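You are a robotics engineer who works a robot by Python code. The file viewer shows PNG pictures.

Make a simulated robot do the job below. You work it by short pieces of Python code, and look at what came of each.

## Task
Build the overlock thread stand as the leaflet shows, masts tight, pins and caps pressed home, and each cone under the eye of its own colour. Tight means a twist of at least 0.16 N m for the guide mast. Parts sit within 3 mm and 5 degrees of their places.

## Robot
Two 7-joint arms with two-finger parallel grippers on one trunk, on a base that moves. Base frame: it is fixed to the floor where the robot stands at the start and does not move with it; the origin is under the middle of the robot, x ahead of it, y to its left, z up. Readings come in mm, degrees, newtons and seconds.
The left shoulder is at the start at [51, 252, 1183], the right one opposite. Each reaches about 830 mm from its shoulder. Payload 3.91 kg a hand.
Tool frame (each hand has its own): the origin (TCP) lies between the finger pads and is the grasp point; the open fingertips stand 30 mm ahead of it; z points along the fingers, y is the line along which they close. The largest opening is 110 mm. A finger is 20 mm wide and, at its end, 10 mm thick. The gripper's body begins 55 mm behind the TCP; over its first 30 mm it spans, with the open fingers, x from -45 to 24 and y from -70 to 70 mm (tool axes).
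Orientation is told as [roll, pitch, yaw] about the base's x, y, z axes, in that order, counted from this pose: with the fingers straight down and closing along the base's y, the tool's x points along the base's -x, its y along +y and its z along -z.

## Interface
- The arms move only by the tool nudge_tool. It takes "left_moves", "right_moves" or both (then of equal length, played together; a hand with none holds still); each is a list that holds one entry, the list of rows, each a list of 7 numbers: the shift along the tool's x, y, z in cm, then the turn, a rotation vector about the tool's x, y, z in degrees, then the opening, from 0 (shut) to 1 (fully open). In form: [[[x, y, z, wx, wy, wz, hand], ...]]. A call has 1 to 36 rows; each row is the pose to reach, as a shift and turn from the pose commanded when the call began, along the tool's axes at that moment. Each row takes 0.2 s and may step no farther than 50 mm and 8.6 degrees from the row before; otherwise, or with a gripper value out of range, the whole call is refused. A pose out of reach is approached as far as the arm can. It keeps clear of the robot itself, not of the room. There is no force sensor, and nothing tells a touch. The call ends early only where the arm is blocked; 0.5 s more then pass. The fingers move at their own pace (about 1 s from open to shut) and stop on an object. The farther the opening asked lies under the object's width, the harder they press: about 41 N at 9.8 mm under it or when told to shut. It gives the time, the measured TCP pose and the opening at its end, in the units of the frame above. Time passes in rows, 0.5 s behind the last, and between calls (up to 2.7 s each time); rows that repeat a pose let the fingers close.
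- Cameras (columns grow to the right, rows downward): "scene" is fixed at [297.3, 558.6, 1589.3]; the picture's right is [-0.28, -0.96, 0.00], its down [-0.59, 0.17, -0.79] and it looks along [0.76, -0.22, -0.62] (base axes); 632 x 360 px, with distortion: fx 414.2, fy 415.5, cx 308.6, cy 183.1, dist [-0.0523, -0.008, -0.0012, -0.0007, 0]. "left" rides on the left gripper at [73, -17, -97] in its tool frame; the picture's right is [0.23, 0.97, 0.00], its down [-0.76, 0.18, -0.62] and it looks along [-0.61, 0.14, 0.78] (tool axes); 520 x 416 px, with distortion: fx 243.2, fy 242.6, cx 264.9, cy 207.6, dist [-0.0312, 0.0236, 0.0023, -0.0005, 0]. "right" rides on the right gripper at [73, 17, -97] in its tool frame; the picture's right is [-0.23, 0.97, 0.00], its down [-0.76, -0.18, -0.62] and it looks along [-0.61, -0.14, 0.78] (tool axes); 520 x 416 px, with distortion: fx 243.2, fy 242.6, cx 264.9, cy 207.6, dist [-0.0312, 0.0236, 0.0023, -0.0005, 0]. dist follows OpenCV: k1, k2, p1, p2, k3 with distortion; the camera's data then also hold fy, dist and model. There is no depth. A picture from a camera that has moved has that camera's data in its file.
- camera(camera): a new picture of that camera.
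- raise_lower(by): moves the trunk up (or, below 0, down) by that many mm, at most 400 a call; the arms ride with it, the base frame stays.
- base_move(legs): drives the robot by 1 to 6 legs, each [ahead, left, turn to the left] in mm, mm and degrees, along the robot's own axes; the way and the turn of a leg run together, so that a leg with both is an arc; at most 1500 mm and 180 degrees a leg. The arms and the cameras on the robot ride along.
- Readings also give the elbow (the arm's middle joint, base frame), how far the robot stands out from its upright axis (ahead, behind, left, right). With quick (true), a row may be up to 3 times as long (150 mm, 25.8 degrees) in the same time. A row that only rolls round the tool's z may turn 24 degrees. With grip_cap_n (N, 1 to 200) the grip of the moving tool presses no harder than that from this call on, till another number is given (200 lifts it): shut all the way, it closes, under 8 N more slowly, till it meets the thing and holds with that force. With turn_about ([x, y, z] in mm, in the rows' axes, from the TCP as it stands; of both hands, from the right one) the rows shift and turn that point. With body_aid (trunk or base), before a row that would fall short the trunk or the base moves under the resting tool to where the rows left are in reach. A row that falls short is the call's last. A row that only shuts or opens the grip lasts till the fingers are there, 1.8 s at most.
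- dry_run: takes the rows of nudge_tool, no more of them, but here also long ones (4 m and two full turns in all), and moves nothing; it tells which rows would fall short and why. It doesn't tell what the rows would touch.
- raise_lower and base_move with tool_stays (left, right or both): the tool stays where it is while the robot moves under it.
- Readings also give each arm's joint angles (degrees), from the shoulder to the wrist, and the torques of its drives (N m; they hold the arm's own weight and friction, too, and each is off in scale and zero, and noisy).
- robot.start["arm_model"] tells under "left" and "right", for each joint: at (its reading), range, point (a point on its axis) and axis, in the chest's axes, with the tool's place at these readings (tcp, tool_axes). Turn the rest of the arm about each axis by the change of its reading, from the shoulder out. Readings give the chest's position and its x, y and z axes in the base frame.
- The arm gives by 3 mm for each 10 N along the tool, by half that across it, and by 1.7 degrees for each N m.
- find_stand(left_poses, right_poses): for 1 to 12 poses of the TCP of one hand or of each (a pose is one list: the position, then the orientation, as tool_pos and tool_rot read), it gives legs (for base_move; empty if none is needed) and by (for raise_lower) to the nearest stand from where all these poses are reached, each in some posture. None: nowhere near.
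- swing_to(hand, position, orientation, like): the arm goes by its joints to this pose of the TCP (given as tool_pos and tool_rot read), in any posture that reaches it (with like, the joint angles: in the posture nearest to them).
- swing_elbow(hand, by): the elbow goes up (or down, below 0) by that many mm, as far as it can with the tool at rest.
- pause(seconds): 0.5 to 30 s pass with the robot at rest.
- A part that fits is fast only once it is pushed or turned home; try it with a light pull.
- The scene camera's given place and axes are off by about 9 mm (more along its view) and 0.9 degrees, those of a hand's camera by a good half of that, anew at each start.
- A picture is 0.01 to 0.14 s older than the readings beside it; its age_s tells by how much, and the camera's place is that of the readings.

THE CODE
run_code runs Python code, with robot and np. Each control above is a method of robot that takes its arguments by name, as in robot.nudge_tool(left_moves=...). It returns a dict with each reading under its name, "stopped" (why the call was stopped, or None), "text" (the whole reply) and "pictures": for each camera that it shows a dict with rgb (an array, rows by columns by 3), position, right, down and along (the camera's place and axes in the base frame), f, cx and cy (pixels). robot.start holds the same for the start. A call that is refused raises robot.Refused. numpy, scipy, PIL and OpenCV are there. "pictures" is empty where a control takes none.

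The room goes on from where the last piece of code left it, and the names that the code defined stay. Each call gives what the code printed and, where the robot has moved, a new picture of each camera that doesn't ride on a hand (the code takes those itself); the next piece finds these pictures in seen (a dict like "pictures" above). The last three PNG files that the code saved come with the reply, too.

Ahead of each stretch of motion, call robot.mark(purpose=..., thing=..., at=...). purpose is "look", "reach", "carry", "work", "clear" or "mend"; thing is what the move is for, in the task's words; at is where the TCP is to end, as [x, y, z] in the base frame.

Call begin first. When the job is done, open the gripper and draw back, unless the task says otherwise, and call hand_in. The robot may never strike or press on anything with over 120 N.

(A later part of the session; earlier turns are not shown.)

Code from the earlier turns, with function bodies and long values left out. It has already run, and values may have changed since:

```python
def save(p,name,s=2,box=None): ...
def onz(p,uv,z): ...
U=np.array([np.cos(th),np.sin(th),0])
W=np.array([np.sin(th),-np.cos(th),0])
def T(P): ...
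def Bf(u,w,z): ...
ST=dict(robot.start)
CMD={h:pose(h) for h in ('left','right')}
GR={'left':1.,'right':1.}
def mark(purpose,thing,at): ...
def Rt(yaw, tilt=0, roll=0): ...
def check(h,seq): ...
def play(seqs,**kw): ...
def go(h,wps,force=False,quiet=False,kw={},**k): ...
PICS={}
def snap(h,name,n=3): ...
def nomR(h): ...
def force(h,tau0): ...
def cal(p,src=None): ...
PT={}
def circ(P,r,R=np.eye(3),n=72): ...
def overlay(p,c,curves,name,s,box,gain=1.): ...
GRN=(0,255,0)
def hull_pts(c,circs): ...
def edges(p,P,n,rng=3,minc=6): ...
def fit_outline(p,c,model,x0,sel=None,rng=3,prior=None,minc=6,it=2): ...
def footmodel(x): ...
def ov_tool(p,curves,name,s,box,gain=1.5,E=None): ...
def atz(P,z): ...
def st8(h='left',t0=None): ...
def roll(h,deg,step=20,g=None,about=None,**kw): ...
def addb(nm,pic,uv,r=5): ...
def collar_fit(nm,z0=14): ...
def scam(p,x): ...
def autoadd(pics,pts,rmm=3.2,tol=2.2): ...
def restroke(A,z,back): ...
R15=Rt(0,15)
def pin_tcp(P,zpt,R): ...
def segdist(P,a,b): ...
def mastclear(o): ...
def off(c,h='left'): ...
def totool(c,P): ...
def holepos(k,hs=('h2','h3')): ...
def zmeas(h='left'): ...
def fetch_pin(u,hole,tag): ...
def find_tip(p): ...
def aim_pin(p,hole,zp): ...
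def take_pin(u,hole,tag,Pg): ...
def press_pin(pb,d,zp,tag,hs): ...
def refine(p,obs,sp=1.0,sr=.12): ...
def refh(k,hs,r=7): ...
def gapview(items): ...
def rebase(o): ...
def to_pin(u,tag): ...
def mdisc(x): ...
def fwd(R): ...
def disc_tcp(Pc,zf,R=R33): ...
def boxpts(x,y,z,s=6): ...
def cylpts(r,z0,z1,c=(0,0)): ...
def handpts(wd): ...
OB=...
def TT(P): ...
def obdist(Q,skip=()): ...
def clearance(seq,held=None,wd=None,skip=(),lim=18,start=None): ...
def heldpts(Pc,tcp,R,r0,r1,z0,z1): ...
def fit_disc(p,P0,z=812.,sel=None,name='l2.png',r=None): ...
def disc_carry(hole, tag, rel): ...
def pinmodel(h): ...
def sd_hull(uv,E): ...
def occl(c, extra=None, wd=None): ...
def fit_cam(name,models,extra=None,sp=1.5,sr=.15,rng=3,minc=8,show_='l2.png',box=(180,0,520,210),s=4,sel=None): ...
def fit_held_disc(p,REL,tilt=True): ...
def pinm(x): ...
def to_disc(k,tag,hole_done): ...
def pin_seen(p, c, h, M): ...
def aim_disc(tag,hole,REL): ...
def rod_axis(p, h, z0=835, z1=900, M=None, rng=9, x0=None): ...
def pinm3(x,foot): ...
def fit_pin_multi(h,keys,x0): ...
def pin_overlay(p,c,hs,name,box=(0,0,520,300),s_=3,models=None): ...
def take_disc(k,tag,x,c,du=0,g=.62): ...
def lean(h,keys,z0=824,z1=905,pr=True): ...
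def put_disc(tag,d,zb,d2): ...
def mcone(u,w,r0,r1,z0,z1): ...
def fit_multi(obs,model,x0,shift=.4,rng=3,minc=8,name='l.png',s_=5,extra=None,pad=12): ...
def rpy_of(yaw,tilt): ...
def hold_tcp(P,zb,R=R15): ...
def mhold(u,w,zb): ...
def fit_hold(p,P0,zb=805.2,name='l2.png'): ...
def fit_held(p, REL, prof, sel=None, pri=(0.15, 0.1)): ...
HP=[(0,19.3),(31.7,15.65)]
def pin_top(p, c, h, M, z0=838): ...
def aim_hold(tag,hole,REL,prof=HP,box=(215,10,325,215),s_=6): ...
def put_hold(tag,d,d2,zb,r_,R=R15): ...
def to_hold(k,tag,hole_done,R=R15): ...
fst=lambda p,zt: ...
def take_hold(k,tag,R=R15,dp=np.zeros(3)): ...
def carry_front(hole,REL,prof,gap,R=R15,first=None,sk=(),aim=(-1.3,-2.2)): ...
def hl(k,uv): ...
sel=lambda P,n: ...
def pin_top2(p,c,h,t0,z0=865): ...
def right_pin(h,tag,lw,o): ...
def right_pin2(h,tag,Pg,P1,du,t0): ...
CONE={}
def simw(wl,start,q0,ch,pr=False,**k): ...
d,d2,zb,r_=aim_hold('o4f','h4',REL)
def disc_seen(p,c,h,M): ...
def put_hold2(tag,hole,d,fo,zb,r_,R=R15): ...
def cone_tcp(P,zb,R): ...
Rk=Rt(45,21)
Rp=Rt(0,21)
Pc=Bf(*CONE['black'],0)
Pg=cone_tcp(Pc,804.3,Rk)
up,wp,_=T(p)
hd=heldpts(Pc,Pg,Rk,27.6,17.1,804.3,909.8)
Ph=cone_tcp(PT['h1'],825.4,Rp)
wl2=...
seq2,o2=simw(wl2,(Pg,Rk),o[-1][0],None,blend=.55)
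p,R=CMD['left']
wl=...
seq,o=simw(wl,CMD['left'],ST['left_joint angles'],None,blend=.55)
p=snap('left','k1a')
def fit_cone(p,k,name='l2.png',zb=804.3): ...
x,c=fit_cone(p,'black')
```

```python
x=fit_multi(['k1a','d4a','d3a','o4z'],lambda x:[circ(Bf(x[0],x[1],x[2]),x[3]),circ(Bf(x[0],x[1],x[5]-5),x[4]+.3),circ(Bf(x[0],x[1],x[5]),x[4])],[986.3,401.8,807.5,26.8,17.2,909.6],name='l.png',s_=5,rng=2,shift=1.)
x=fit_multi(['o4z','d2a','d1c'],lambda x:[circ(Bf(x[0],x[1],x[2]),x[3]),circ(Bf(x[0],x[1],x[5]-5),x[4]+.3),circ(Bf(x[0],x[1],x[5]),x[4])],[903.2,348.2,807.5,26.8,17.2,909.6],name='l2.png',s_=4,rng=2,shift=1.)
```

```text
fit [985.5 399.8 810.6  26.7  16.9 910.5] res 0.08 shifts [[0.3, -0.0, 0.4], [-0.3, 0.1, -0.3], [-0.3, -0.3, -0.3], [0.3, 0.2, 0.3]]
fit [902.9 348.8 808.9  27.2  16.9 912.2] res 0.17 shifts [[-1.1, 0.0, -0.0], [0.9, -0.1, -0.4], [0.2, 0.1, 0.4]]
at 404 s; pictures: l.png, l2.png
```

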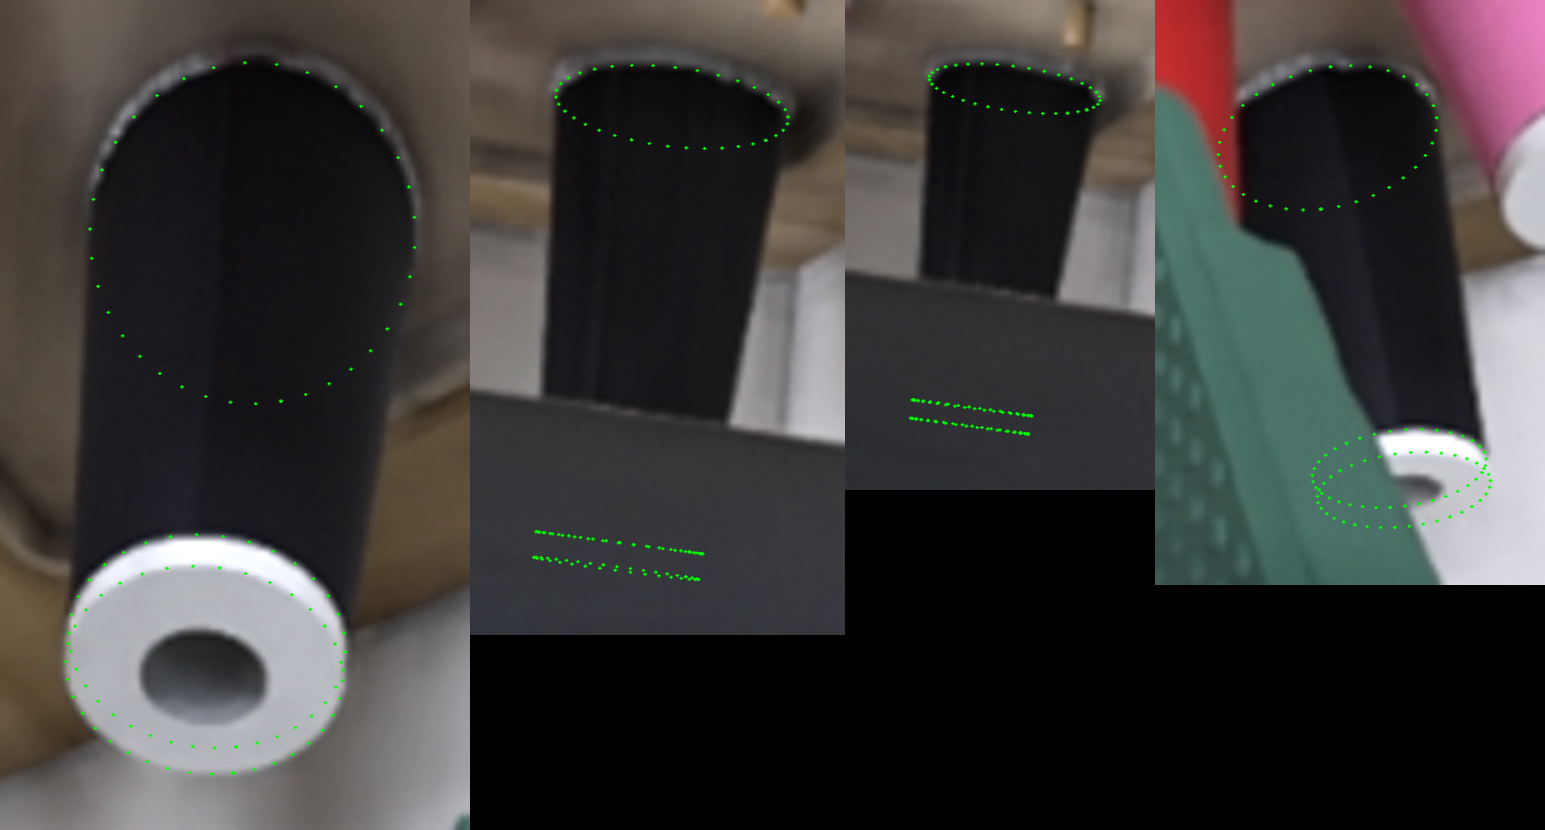

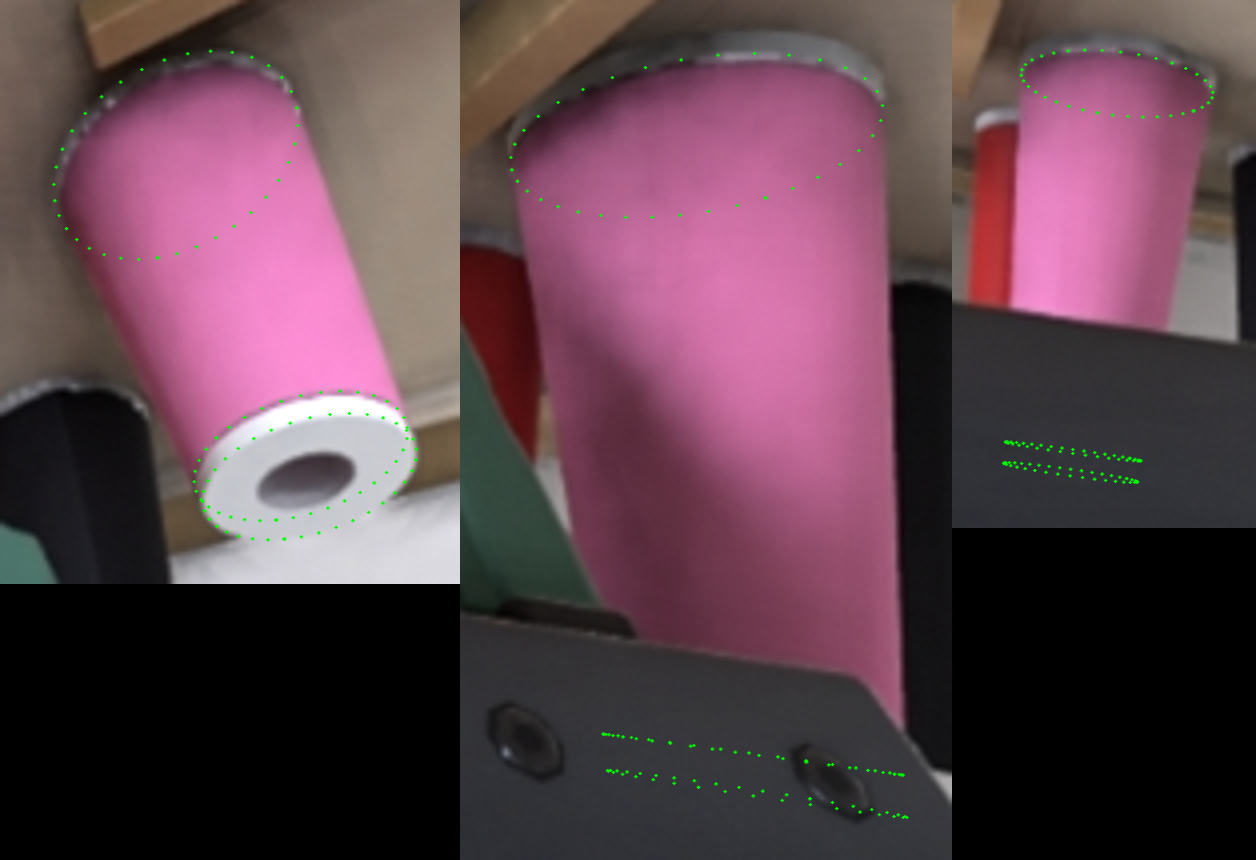

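```python
CONE['black']=np.array([985.5,399.8]); CP=[(5.7,26.7),(101,17.2),(106,16.9)]
def fit_cone(p,k,name='l2.png',zb=804.6):
    c=cal(p); M=occl(c); sel=lambda P,n:~M[np.clip(P[:,1].round().astype(int),0,415),np.clip(P[:,0].round().astype(int),0,519)]&(P[:,1]>4)
    m=lambda y:[circ(Bf(y[0],y[1],y[2]+h),r) for h,r in CP]
    x,res,E=fit_outline(p,c,m,[*CONE[k],zb],sel=sel,rng=3,it=4,prior=lambda y:np.array([(y[2]-zb)*1.5])); print(k,x.round(2),round(res,2),len(E),'tcp',T(c['tp']))
    if name: overlay(p,c,[(q,GRN) for q in m(x)],name,4,(185,0,345,250),1.4)
    return x,c
def take_cone(k,tag,R):
    p=snap('left',tag+'b'); x,c=fit_cone(p,k,name=None); assert np.linalg.norm(x[:2]-CONE[k])<4; CONE[k]=x[:2]
    Pg=cone_tcp(Bf(*x),804.6,R); o=off(c)
    mark('reach',k+' cone',Pg); t0=np.array(ST['left_joint torques'])
    go('left',[(Pg+o,R,.53,20)],quiet=True); st8(t0=t0)
    p=snap('left',tag+'d'); x,c=fit_cone(p,k); rel=Bf(*x)-c['tp']; r=np.array([rel@R[:,1],rel@fwd(R),rel[2]]); print('cone-tcp',r)
    assert abs(r[0])<4 and 1<r[1]<13 and -93<r[2]<-83, 'not at the grasp'
    REL=c['tR'].T@rel; REL[1]=0
    play({'left':[(*CMD['left'],.25)]},grip_cap_n=35); print('width',ST['left_width']); assert 38<ST['left_width']<46
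    p=snap('left',tag+'e'); r_,n,mm=fit_held(p,REL,CP); print('REL floor',REL,'held',r_,n)
    overlay(p,cal(p),[(q,GRN) for q in mm],'l3.png',4,(185,30,345,260),1.4); OB.pop(k,None); return REL,r_
RELf,RELh=take_cone('black','k1',Rk)
```

```text
black [985.9 400.  804.7] 0.13 348 tcp [980.5 396.  959.1]
T [978.9 394.9 892.9] err [-1.4  0.3 -0.9] rot [ 0.   0.  -0.1] fk [-1.  -0.8 -0.6] w 59.2 tau [14.34, 4.84, 5.65, -0.54, -0.18, 0.12, 0.14] F [ 1.1  0.3 -0.5] q7 47.0
black [985.3 400.  804.3] 0.13 412 tcp [978.5 395.4 892.8]
cone-tcp [  1.5   8.  -88.6]
width 41.2
held [ 0.7  0.9  0.1 -0.2  0.4] 0.24 275
REL floor [24.2  0.  85.6] held [23.1 -0.1 85.8] [-0.4 -0.  -0.9]
at 406 s; pictures: scene, l2.png, l3.png
```

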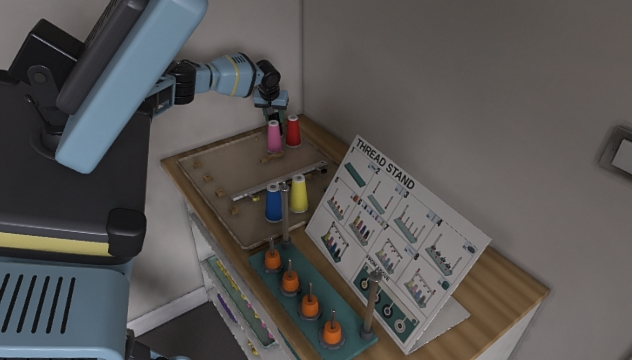

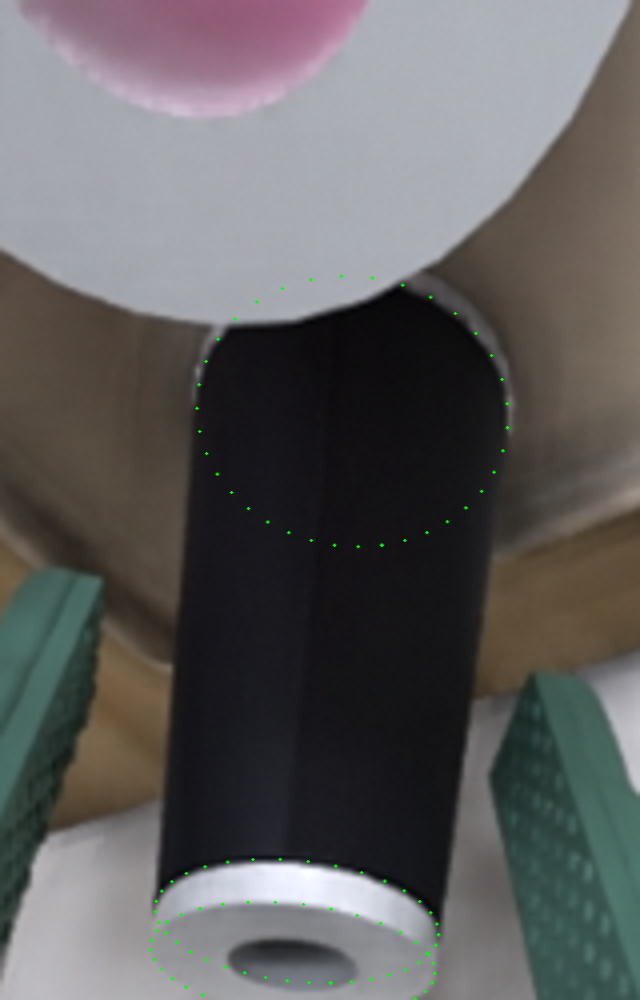

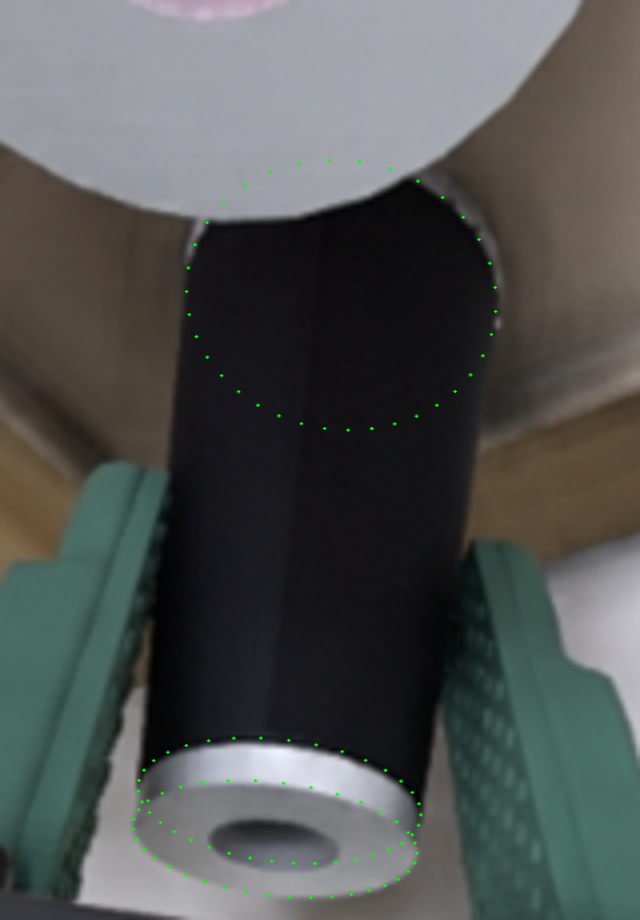

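```python
REL=.5*(RELf+RELh); p,_=CMD['left']; Ph=atz(PT['h1']+0*U-.5*W,874)-Rp@REL
wl=[(p+[0,0,60],Rk,None,24),(p+[0,0,135]-8*U-8*W,Rk),(Bf(880,310,1036),Rt(40,19)),(Bf(627,163,1034),Rt(20,15)),(Bf(547,82,1034),Rt(10,14),None,34),(Bf(485,54,1034),Rt(4,14),None,32),(Bf(300,56,1034),Rt(0,19)),(atz(Ph,1032)+6*U,Rp),(atz(Ph,1000),Rp,None,24),(Ph,Rp,None,22)]
def conepts(REL,R):
    return np.concatenate([circ(R@REL+[0,0,h],27.7-10.8*h/106,n=36) for h in np.linspace(0,106,18)])@R
seq,o=simw(wl,CMD['left'],ST['left_joint angles'],None,blend=.55); clearance(seq,held=conepts(REL,Rk),wd=41)
mark('carry','black cone',atz(Ph,914)); go('left',wl,blend=.55,quiet=True); st8()
def aim_cone(tag,hole,REL):
    p=snap('left',tag); c=cal(p); r_,n_,mm=fit_held(p,REL,CP); C=c['tp']+c['tR']@r_; ax=c['tR']@n_
    Mx=np.concatenate(mm+[circ(C,28.5)]); M=occl(c,(Mx-c['tp'])@c['tR']); f,res,m=disc_seen(p,c,hole,M)
    print('REL',r_,'bottom',T(C),'axis lean deg',np.degrees([ax@U,ax@W]).round(1),'disc',f.round(2),round(res,2),'tcp',T(c['tp'])); pin_overlay(p,c,None,'l.png',(170,10,370,260),4,[m,mm])
    return Bf(*f,0)-atz(C,0),C[2],r_,ax
d,zb,r_,ax=aim_cone('k1f','h1',REL); print(T(d)-T([0,0,0]))
```

```text
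e 0.0 mast 148 elbow u 951 qmin [  98.   -5.  -95.   44.   70. -101.   47.] qmax [117.  84. -83. 141.  85. -64. 121.]
near: {'held-pin1': (16.7, 30)}
T [206.5  57.6 962.1] err [ 1.9  0.9 -0.4] rot [0.3 0.  0. ] fk [ 1.  -1.  -0.1] w 41.3 tau [18.75, 1.19, 8.41, 0.3, -0.22, -0.2, 0.08] F  q7 115.5
held [ 0.2  0.6 -0.1  0.   0.4] 0.15 320
REL [23.1  0.1 86. ] bottom [206.6  67.  873.7] axis lean deg [-0.4  0. ] disc [206.   65.4] 0.22 tcp [206.4  58.1 962.3]
[-0.6 -1.7  0. ]
at 413 s; pictures: scene, l.png
```

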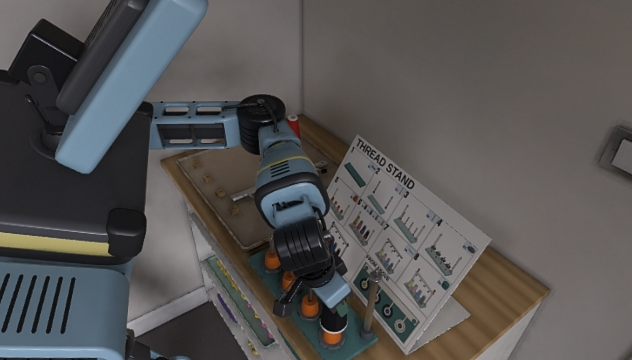

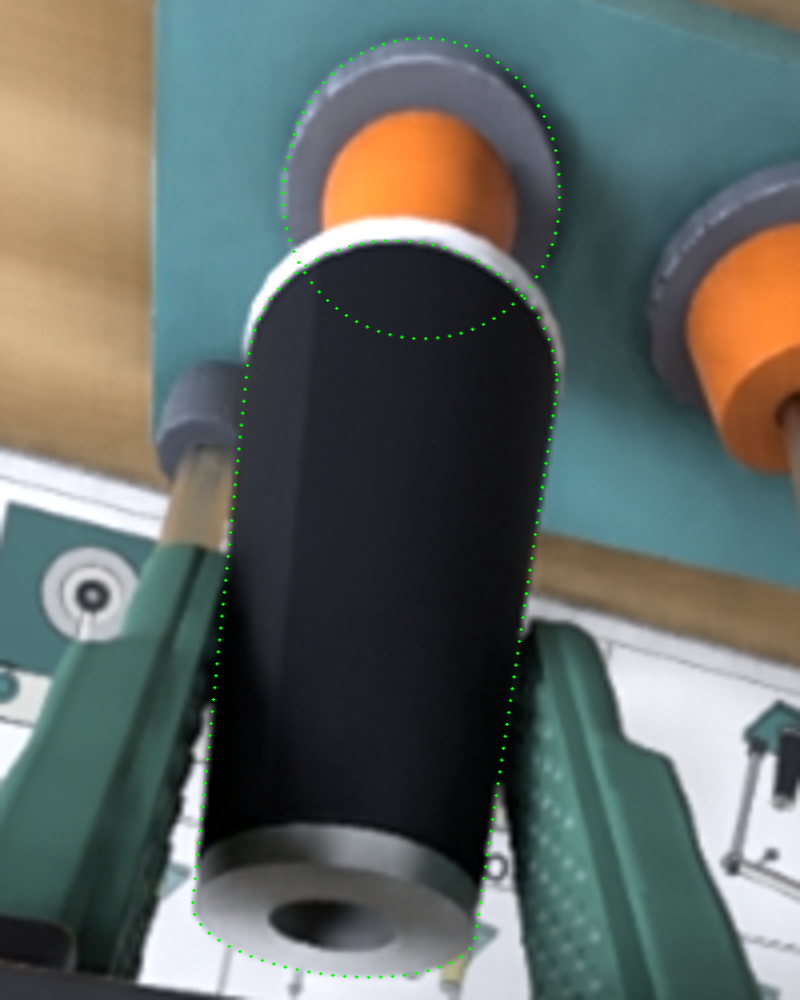

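```python
Pi=CMD['left'][0]+d+.3*W; z0=CMD['left'][0][2]; t0=np.array(ST['left_joint torques'])
go('left',[(atz(Pi,z0-(zb-858)),Rp,None,10),(atz(Pi,z0-(zb-829)),Rp,None,9)],blend=.2,quiet=True); st8(t0=t0)
d,zb2,r2,ax=aim_cone('k1g','h1',r_); print(T(d)-T([0,0,0]))
```

```text
T [203.1  56.  917. ] err [-0.9  0.7 -0.8] rot [0.3 0.  0. ] fk [-0.3 -0.3 -1.4] w 41.3 tau [18.04, 0.68, 8.07, 1.06, -0.36, -0.17, 0.18] F [-0.5  0.2 -0.9] q7 116.6
held [-0.1  0.1  0.1 -0.1  0.4] 0.24 335
REL [23.   0.  85.9] bottom [203.5  65.1 828.3] axis lean deg [-0.4 -0.1] disc [205.1  65. ] 0.12 tcp [203.4  56.2 916.8]
[ 1.6 -0.2  0. ]
at 415 s; pictures: scene, l.png
```

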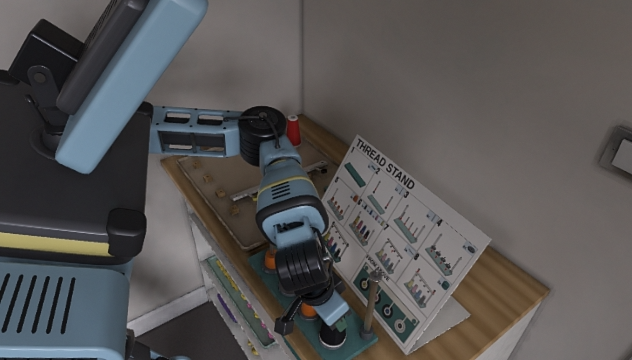

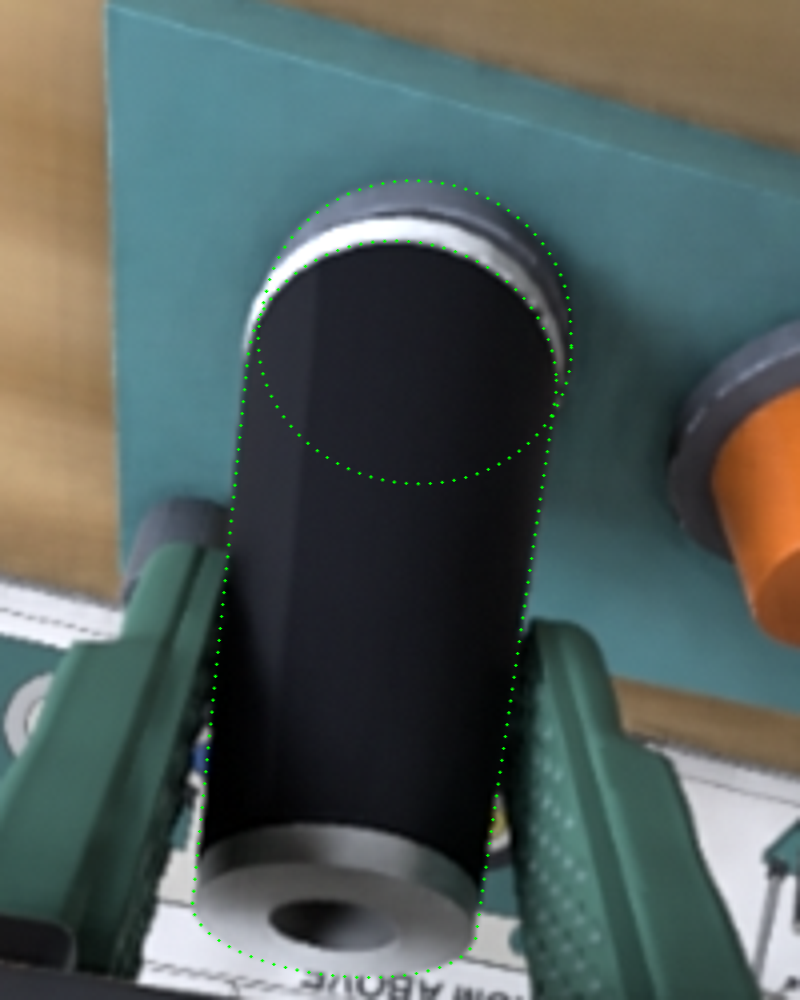

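```python
go('left',[(CMD['left'][0]+1.2*U+.3*W-[0,0,4.0],Rp,None,3)],quiet=True); st8(t0=t0)
d,zb2,r2,ax=aim_cone('k1h','h1',r_); print(T(d)-T([0,0,0]))
```

```text
T [204.8  56.4 914.5] err [-0.4  0.8  0.7] rot [ 0.3  0.1 -0. ] fk [-0.5 -1.4 -0.1] w 41.3 tau [17.09, -0.34, 8.12, 0.39, -0.23, -0.16, 0.13] F [-0.5 -0.4 -1.8] q7 116.7
held [-0.1  0.1  0.4 -0.8  0.5] 0.23 318
REL [22.9  0.1 85.7] bottom [204.6  65.2 825.9] axis lean deg [-0.5 -0.8] disc [204.7  65.3] 0.13 tcp [204.5  56.2 914.2]
[0.1 0.1 0. ]
at 415 s; pictures: scene, l.png
```

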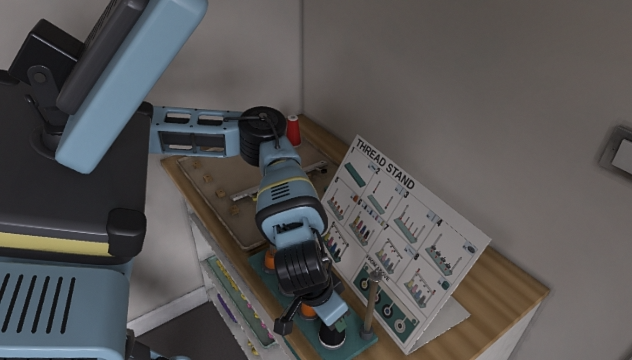

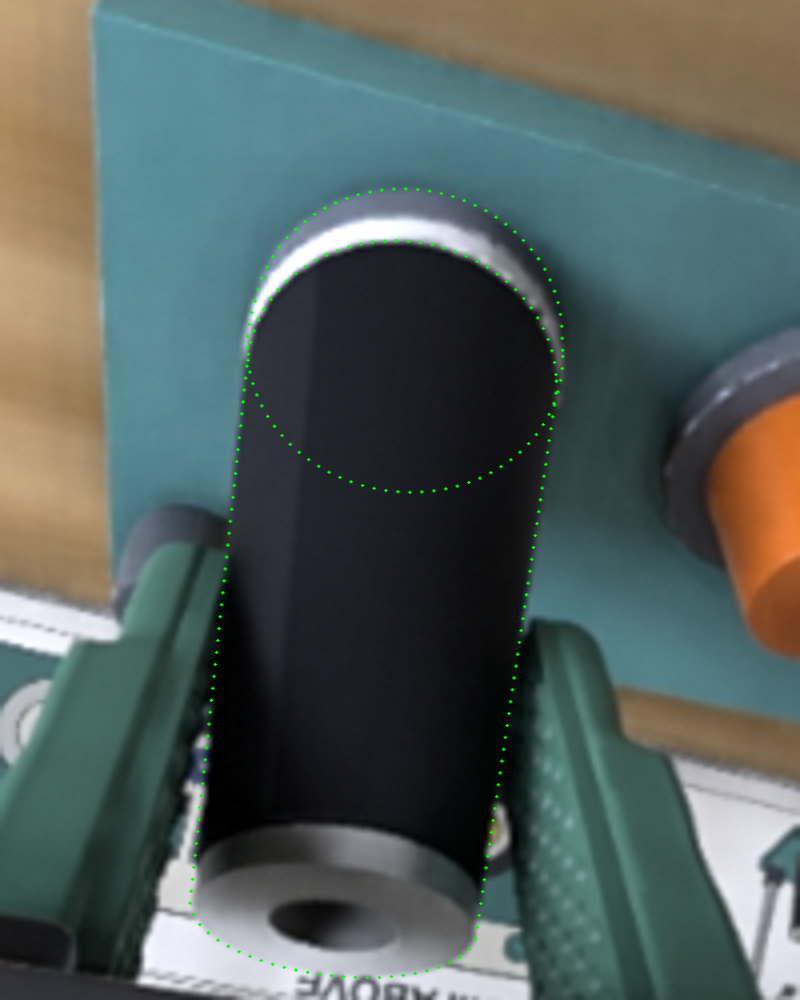

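```python
def to_cone(k,R,hole_done,mid=None):
    p,R0=CMD['left']; up,wp,_=T(p); Pg=cone_tcp(Bf(*CONE[k],0),804.6,R)
    OB['C'+hole_done]=(*T(PT[hole_done])[:2],28,17.3,825,932)
    wl=[(p+[0,0,26],R0,.54,24),(Bf(up,wp-3,976),R0,.54,38),(Bf(up+45,54,994),R15)]
    if up<400: wl+=[(Bf(492,52,992),Rt(2,14),.54,38)]
    wl+=[(Bf(552,86,992),Rt(5,14),.54,32)]+(mid or [])+[(Pg+[0,0,88]-6*U-10*W,R,.56,34),(Pg+[0,0,68],R,.56,25)]
    g=GR['left']; GR['left']=.54; seq,o=simw(wl,CMD['left'],ST['left_joint angles'],None,blend=.55); GR['left']=g
    clearance(seq+[(Pg,R,.53)],start=(p,R0,.54)); return wl,Pg
wl,Pg=to_cone('blue',R15,'h1')
```

```text
e 0.0 mast 137 elbow u 904 qmin [ 110.   -6. -100.   89.   69.  -95.   81.] qmax [115.  71. -92. 142.  79. -82. 121.]
near: {'fing-Ch1': (5.5, 2), 'fing-blue': (7.1, 17)}
at 415 s; pictures: none, as the robot has not moved
```

```python
p,R=CMD['left']; mark('clear','black cone',p+[0,0,75]); play({'left':[(p,R,.54)]})
mark('reach','blue cone',Pg); go('left',wl,blend=.55,quiet=True); st8()
p=snap('left','k2a'); save(p,'l.png'); x,c=fit_cone(p,'blue')
```

```text
T [608.9 167.3 959.3] err [ 0.1  1.3 -2.3] rot [ 0.1 -0.1 -0.4] fk [-0.7  1.3 -2.2] w 61.1 tau [11.55, 1.73, 7.18, 0.93, -0.26, -0.02, 0.16] F  q7 80.8
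blue [607.  169.9 804.7] 0.25 320 tcp [608.4 167.8 959.1]
at 420 s; pictures: scene, l.png, l2.png
```

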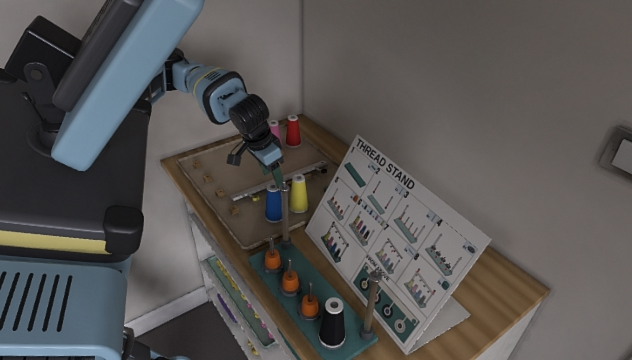

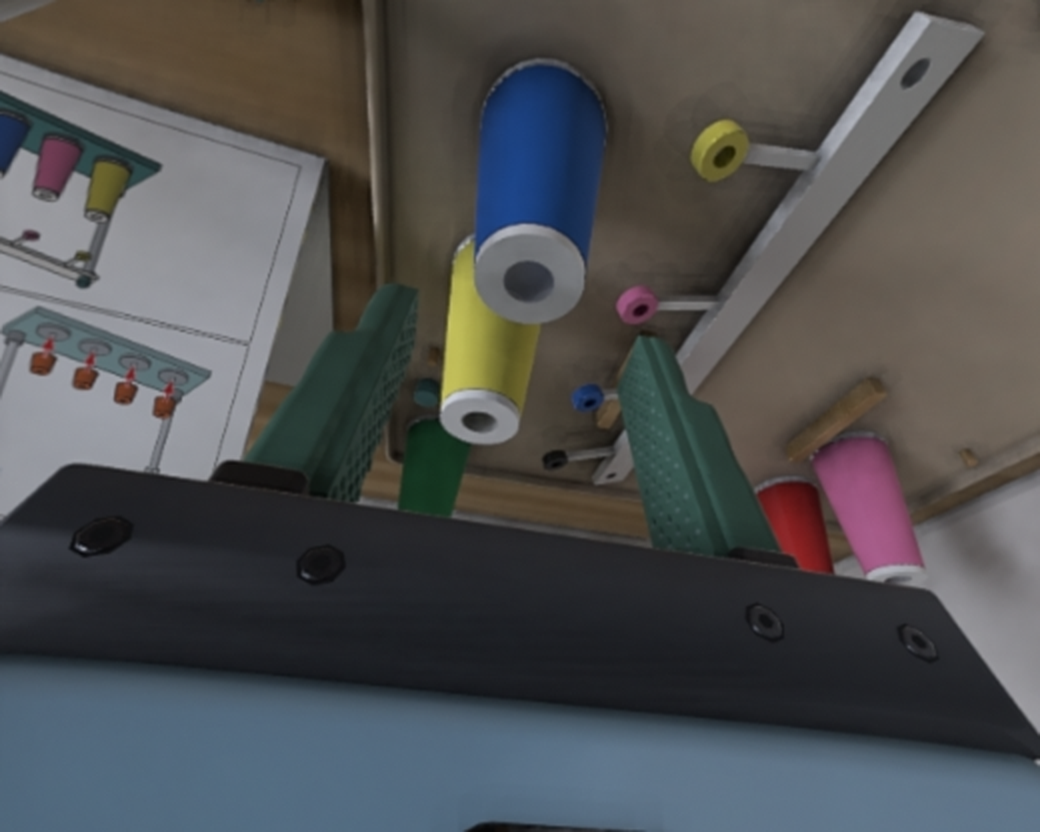

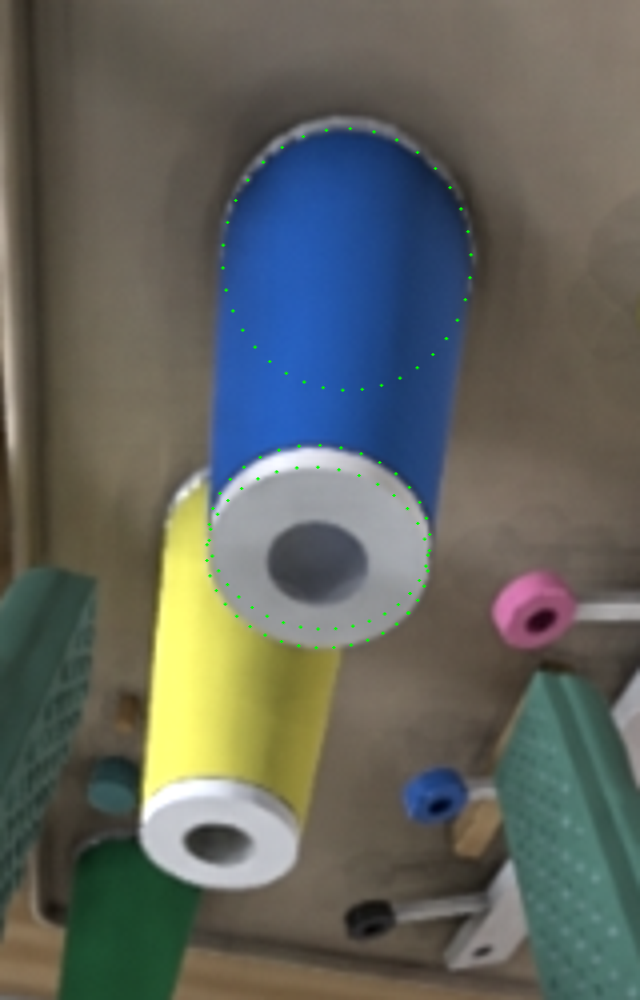

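```python
RELf,RELh=take_cone('blue','k2',R15); REL=.5*(RELf+RELh)
def carry_cone(k,hole,REL,R,first,Rg=None):
    p,_=CMD['left']; Ph=atz(PT[hole]-.8*U-1.0*W,874)-R@REL; uh=T(Ph)[0]
    wl=first+[(Bf(549,82,1032),Rt(6,14),None,34)]
    if uh<400: wl+=[(Bf(485,54,1034),Rt(2,14),None,32),(atz(Ph,1032)+8*U,R)]
    else: wl+=[(Bf(490,56,1034),Rt(2,14),None,30),(atz(Ph,1031)+2*U,R,None,28)]
    wl+=[(atz(Ph,1000),R,None,24),(Ph,R,None,22)]
    seq,o=simw(wl,CMD['left'],ST['left_joint angles'],None,blend=.5); clearance(seq,held=conepts(REL,R),wd=41)
    return wl,Ph
p,_=CMD['left']
wl,Ph=carry_cone('blue','h2',REL,R15,[(p+[0,0,45],R15,None,24),(Bf(592,135,1010),Rt(3,15))])
```

```text
blue [607.  169.9 804.8] 0.25 319 tcp [608.4 167.8 959.1]
T [606.4 163.3 896.1] err [-1.1  0.9  0. ] rot [ 0.2 -0.2 -0.3] fk [-0.5  0.2  1.1] w 59.1 tau [11.59, 2.62, 6.88, 1.88, -0.32, 0.03, 0.18] F [ 0.1 -0.2  0.4] q7 84.2
blue [607.2 169.5 804.4] 0.13 443 tcp [606.3 163.4 896.4]
cone-tcp [  0.9   6.1 -92. ]
width 41.7
held [-0.5  0.1  0.6 -0.7 -0.2] 0.13 309
REL floor [17.8  0.  90.4] held [17.6 -0.5 89.9] [-0.2  0.  -1. ]
e 0.0 mast 143 elbow u 901 qmin [103.   9. -99. 106.  62. -97.  83.] qmax [118.  70. -89. 142.  84. -77. 119.]
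near: {'held-pin2': (16.0, 16)}
at 422 s; pictures: scene, l2.png, l3.png
```

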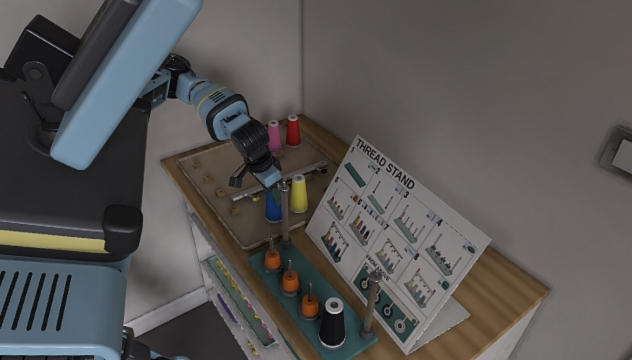

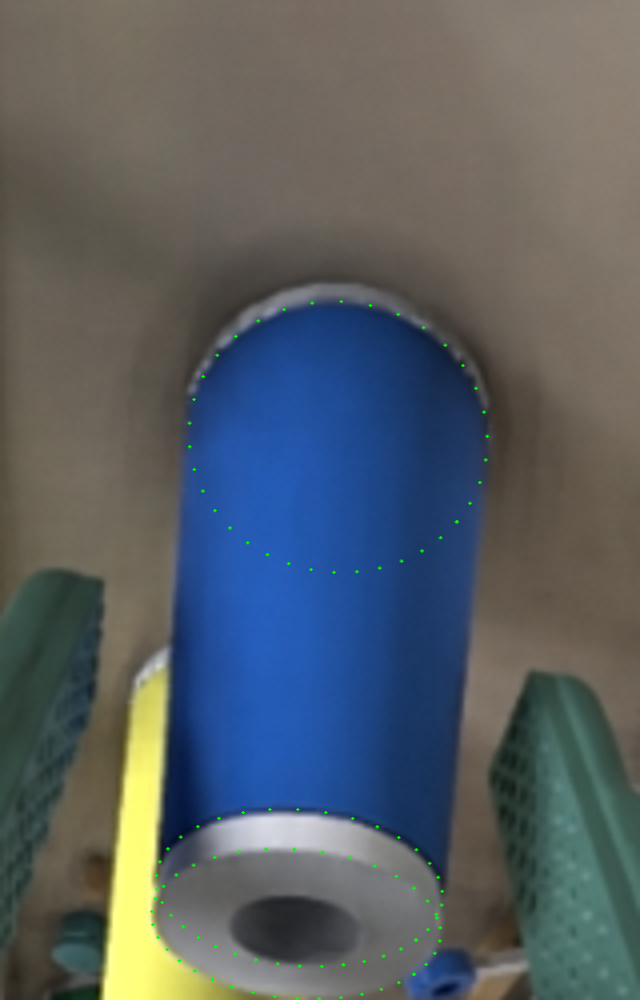

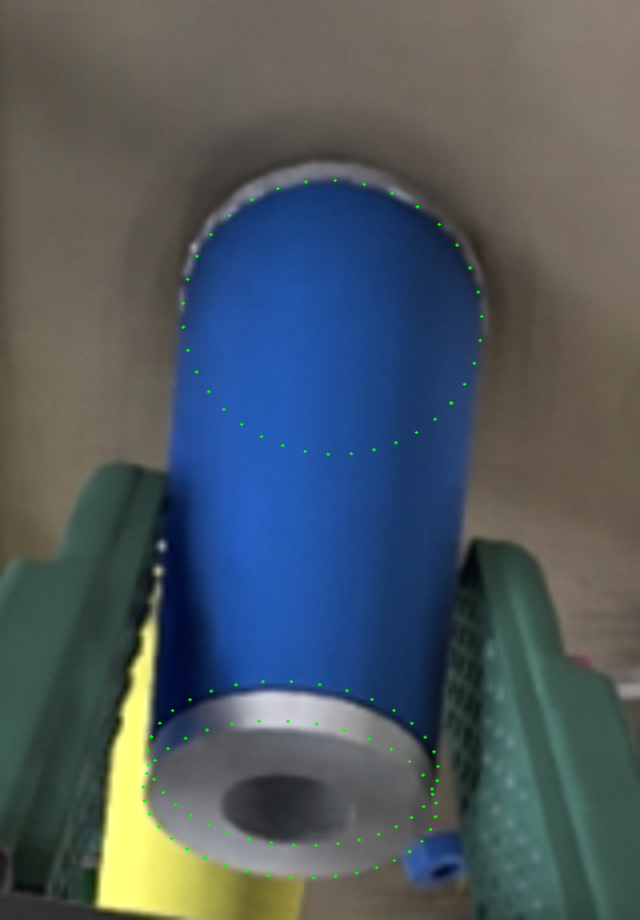

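```python
mark('carry','blue cone',atz(Ph,917)); go('left',wl,blend=.5,quiet=True); st8()
d,zb,r_,ax=aim_cone('k2f','h2',REL); print(T(d)-T([0,0,0]))
```

```text
T [282.   61.4 967.1] err [-2.   2.9  1.4] rot [-0.   0.1  0.1] fk [-2.5  1.3  0.5] w 41.7 tau [17.85, 0.53, 8.09, 0.13, -0.23, -0.14, 0.1] F  q7 117.7
held [-0.4  0.   0.3 -1.1 -0.5] 0.23 296
REL [17.6 -0.7 89.9] bottom [281.3  67.5 875.5] axis lean deg [ 0.5 -1.1] disc [284.1  67. ] 0.13 tcp [282.2  61.2 966.9]
[ 2.8 -0.5  0. ]
at 426 s; pictures: scene, l.png
```

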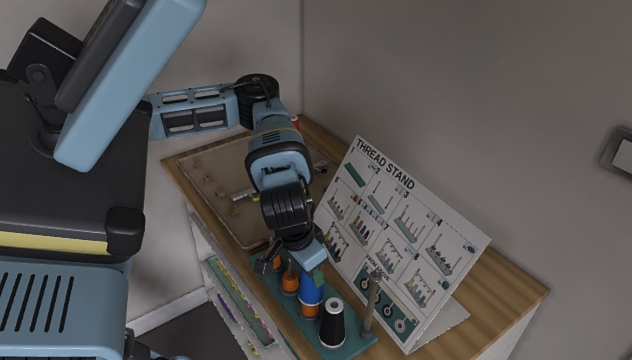

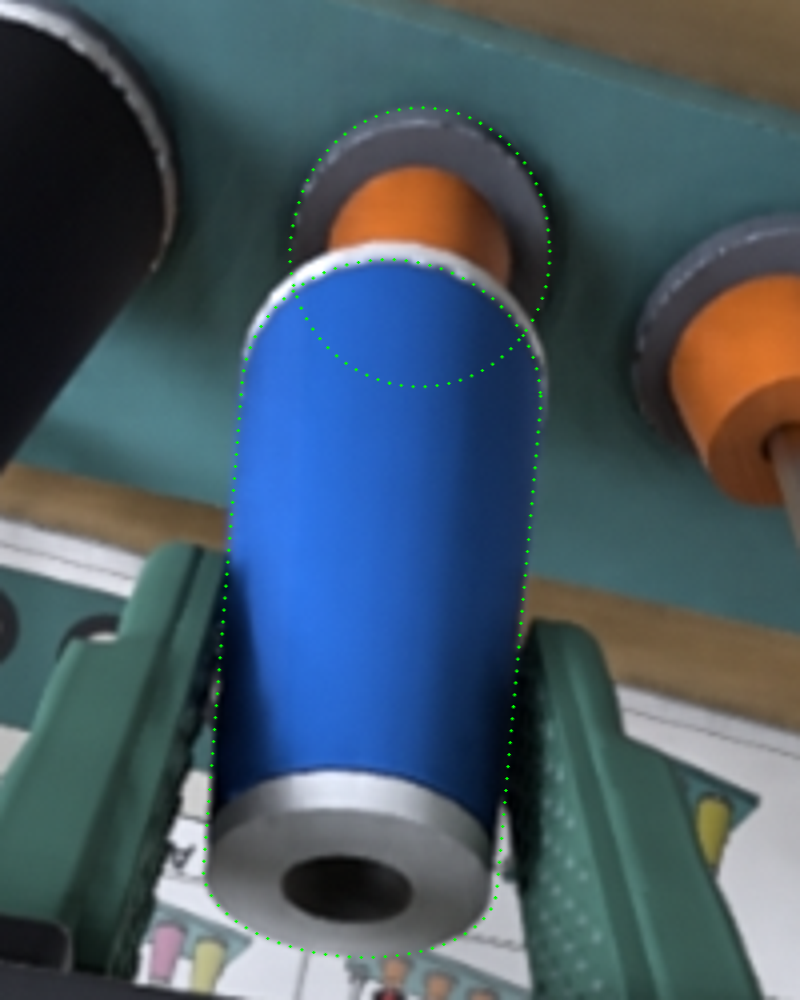

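```python
def put_cone(tag,hole,d,zb,r_,R):
    Pi=CMD['left'][0]+d; z0=CMD['left'][0][2]; t0=np.array(ST['left_joint torques'])
    go('left',[(atz(Pi,z0-(zb-860)),R,None,10),(atz(Pi,z0-(zb-830.5)),R,None,10)],blend=.2,quiet=True); st8(t0=t0)
    d,zb2,r2,ax=aim_cone(tag+'g',hole,r_); print(T(d)-T([0,0,0])); assert np.linalg.norm(d)<3.5 and 826<zb2<834 and force('left',t0)[2]>-7
    go('left',[(CMD['left'][0]+.8*d-[0,0,zb2-824.4],R,None,3.5)],quiet=True); st8(t0=t0)
    d,zb2,r2,ax=aim_cone(tag+'h',hole,r_); print(T(d)-T([0,0,0]))
put_cone('k2','h2',2.3*U-.7*W,zb,r_,R15)
```

```text
T [284.9  59.3 920.8] err [-1.4  1.5  0.1] rot [0.1 0.1 0.1] fk [-1.5  0.6 -1.5] w 41.7 tau [18.05, 0.08, 8.37, 0.53, -0.21, -0.11, 0.06] F [-0.1 -0.6  1. ] q7 118.7
held [ 0.4 -0.1  1.1 -2.3  0.3] 0.26 286
REL [17.4 -0.3 88.8] bottom [284.9  65.4 830.5] axis lean deg [-0.3 -2.3] disc [284.7  66.5] 0.12 tcp [285.4  59.4 920.8]
[-0.2  1.1  0. ]
T [285.8  59.6 917.4] err [-0.3  0.9  2.8] rot [-0.1 -0.1  0. ] fk [-2.2  0.7  2.2] w 41.7 tau [14.49, -0.31, 6.13, -0.02, 0.0, 0.11, 0.1] F [-0.8 -0.2 -7.7] q7 118.5
held [ 0.3 -0.1  0.9 -2.2  0.3] 0.24 280
REL [17.5 -0.3 89. ] bottom [285.1  65.9 827. ] axis lean deg [-0.3 -2.3] disc [285.6  65.9] 0.12 tcp [285.4  59.6 917.4]
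[ 0.5 -0.   0. ]
at 429 s; pictures: scene, l.png
```

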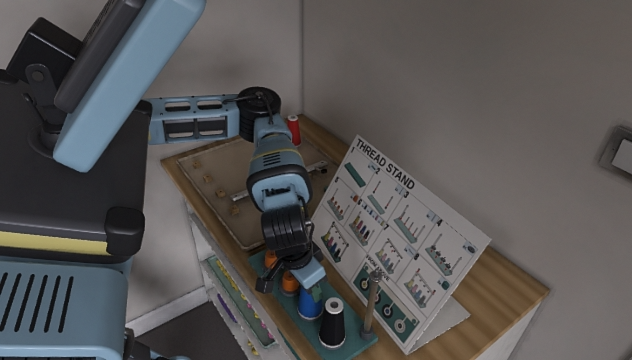

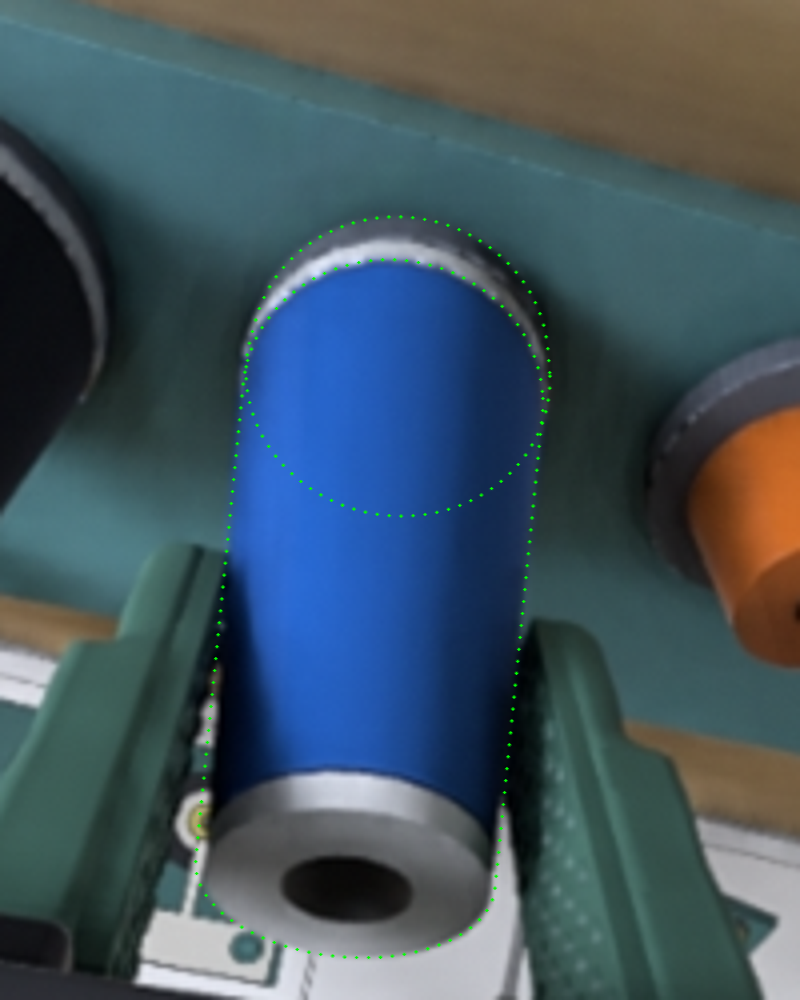

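```python
CONE['pink']=np.array([902.9,348.5]); Rk=Rt(20,15)
wl,Pg=to_cone('pink',Rk,'h2',mid=[(Bf(630,162,992),Rt(9,15),.55)])
p,R=CMD['left']; mark('clear','blue cone',p+[0,0,75]); play({'left':[(p+[0,0,2],R,.54)]})
mark('reach','pink cone',Pg); go('left',wl,blend=.55,quiet=True); st8()
p=snap('left','k3a'); save(p,'l.png'); x,c=fit_cone(p,'pink')
```

```text
e 0.0 mast 127 elbow u 953 qmin [ 110.    9. -100.   75.   72.  -93.   37.] qmax [118.  85. -95. 142.  83. -71. 121.]
near: {'fing-Ch2': (4.8, 2), 'fing-pink': (6.7, 24), 'fing-Ch1': (13.9, 0)}
T [900.4 345.2 960.3] err [-0.5  2.1 -1.3] rot [-0.1  0.1 -0.1] fk [-0.9  0.  -1.2] w 60.5 tau [12.81, 1.82, 7.55, 0.09, -0.12, 0.11, 0.13] F  q7 36.9
pink [901.6 346.3 808. ] 0.24 319 tcp [900.4 345.1 960.3]
at 435 s; pictures: scene, l.png, l2.png
```

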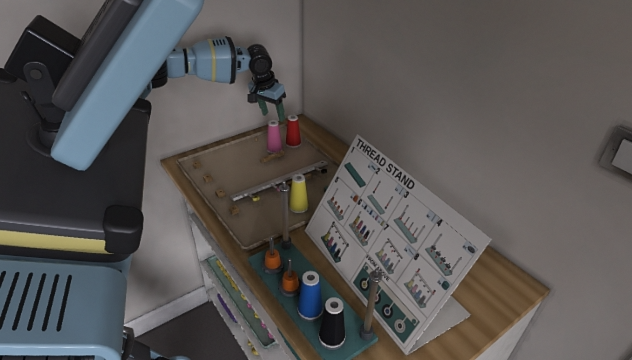

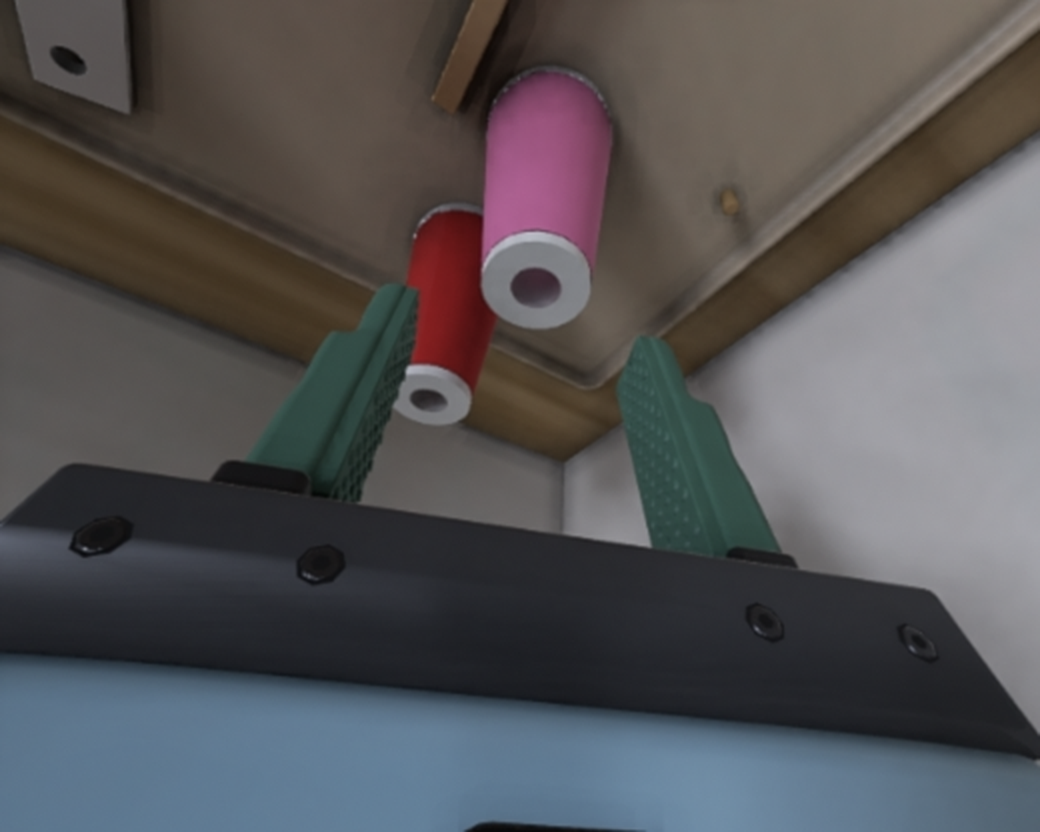

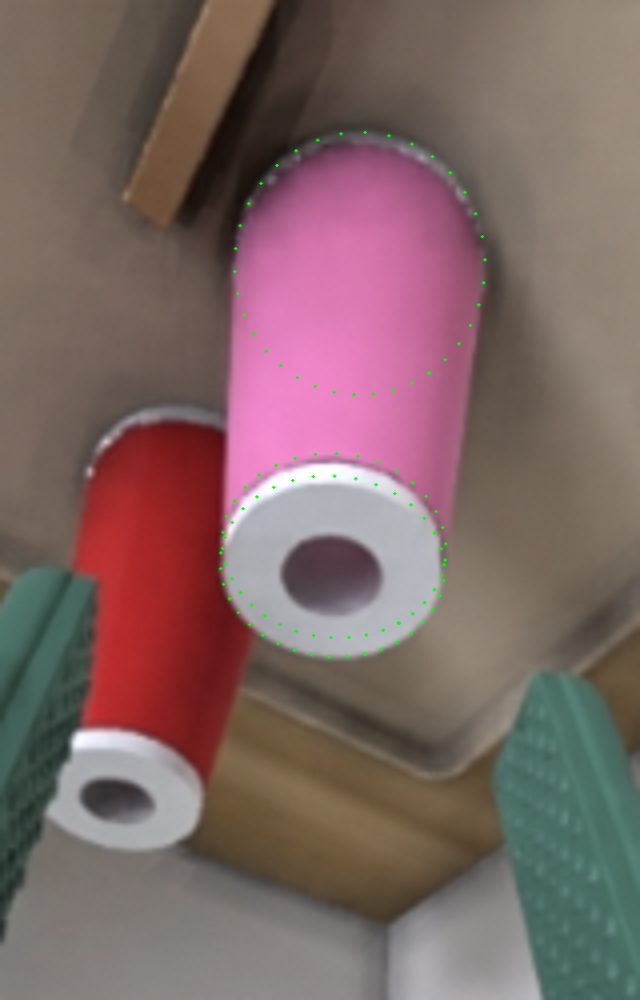

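```python
CP=[(0.3,27.5),(3,27.5),(101,17.2),(106,16.9)]
x,c=fit_cone(PICS['k3a'],'pink',name='l.png')
RELf,RELh=take_cone('pink','k3',Rk); REL=.5*(RELf+RELh)
p,_=CMD['left']
wl,Ph=carry_cone('pink','h3',REL,R15,[(p+[0,0,45],Rk,None,24),(Bf(850,305,1010),Rt(18,15)),(Bf(630,152,1032),Rt(10,15))])
```

```text
pink [903.1 349.2 804.9] 0.13 324 tcp [900.4 345.1 960.3]
pink [903.1 349.2 804.9] 0.13 324 tcp [900.4 345.1 960.3]
T [900.7 342.7 893.8] err [-1.   0.8 -1.1] rot [ 0.1  0.1 -0.1] fk [-0.8 -0.3 -0.9] w 58.9 tau [13.21, 3.71, 7.56, -0.72, -0.07, -0.02, 0.05] F [ 0.8 -1.5  2.1] q7 37.9
pink [903.5 348.8 804.6] 0.24 440 tcp [900.8 343.1 893.7]
cone-tcp [  0.6   6.3 -89.1]
width 42.3
held [-0.1 -0.1  0.1 -0.6  0.3] 0.13 312
REL floor [16.9  0.  87.7] held [17.  -0.1 87.6] [-0.2 -0.  -1. ]
e 0.0 mast 145 elbow u 953 qmin [102.  22. -95.  72.  72. -98.  38.] qmax [116.  85. -86. 142.  84. -64. 119.]
near: {'held-rest': (-6.2, 0), 'held-pin3': (16.0, 22)}
at 437 s; pictures: scene, l.png, l2.png, l3.png
```

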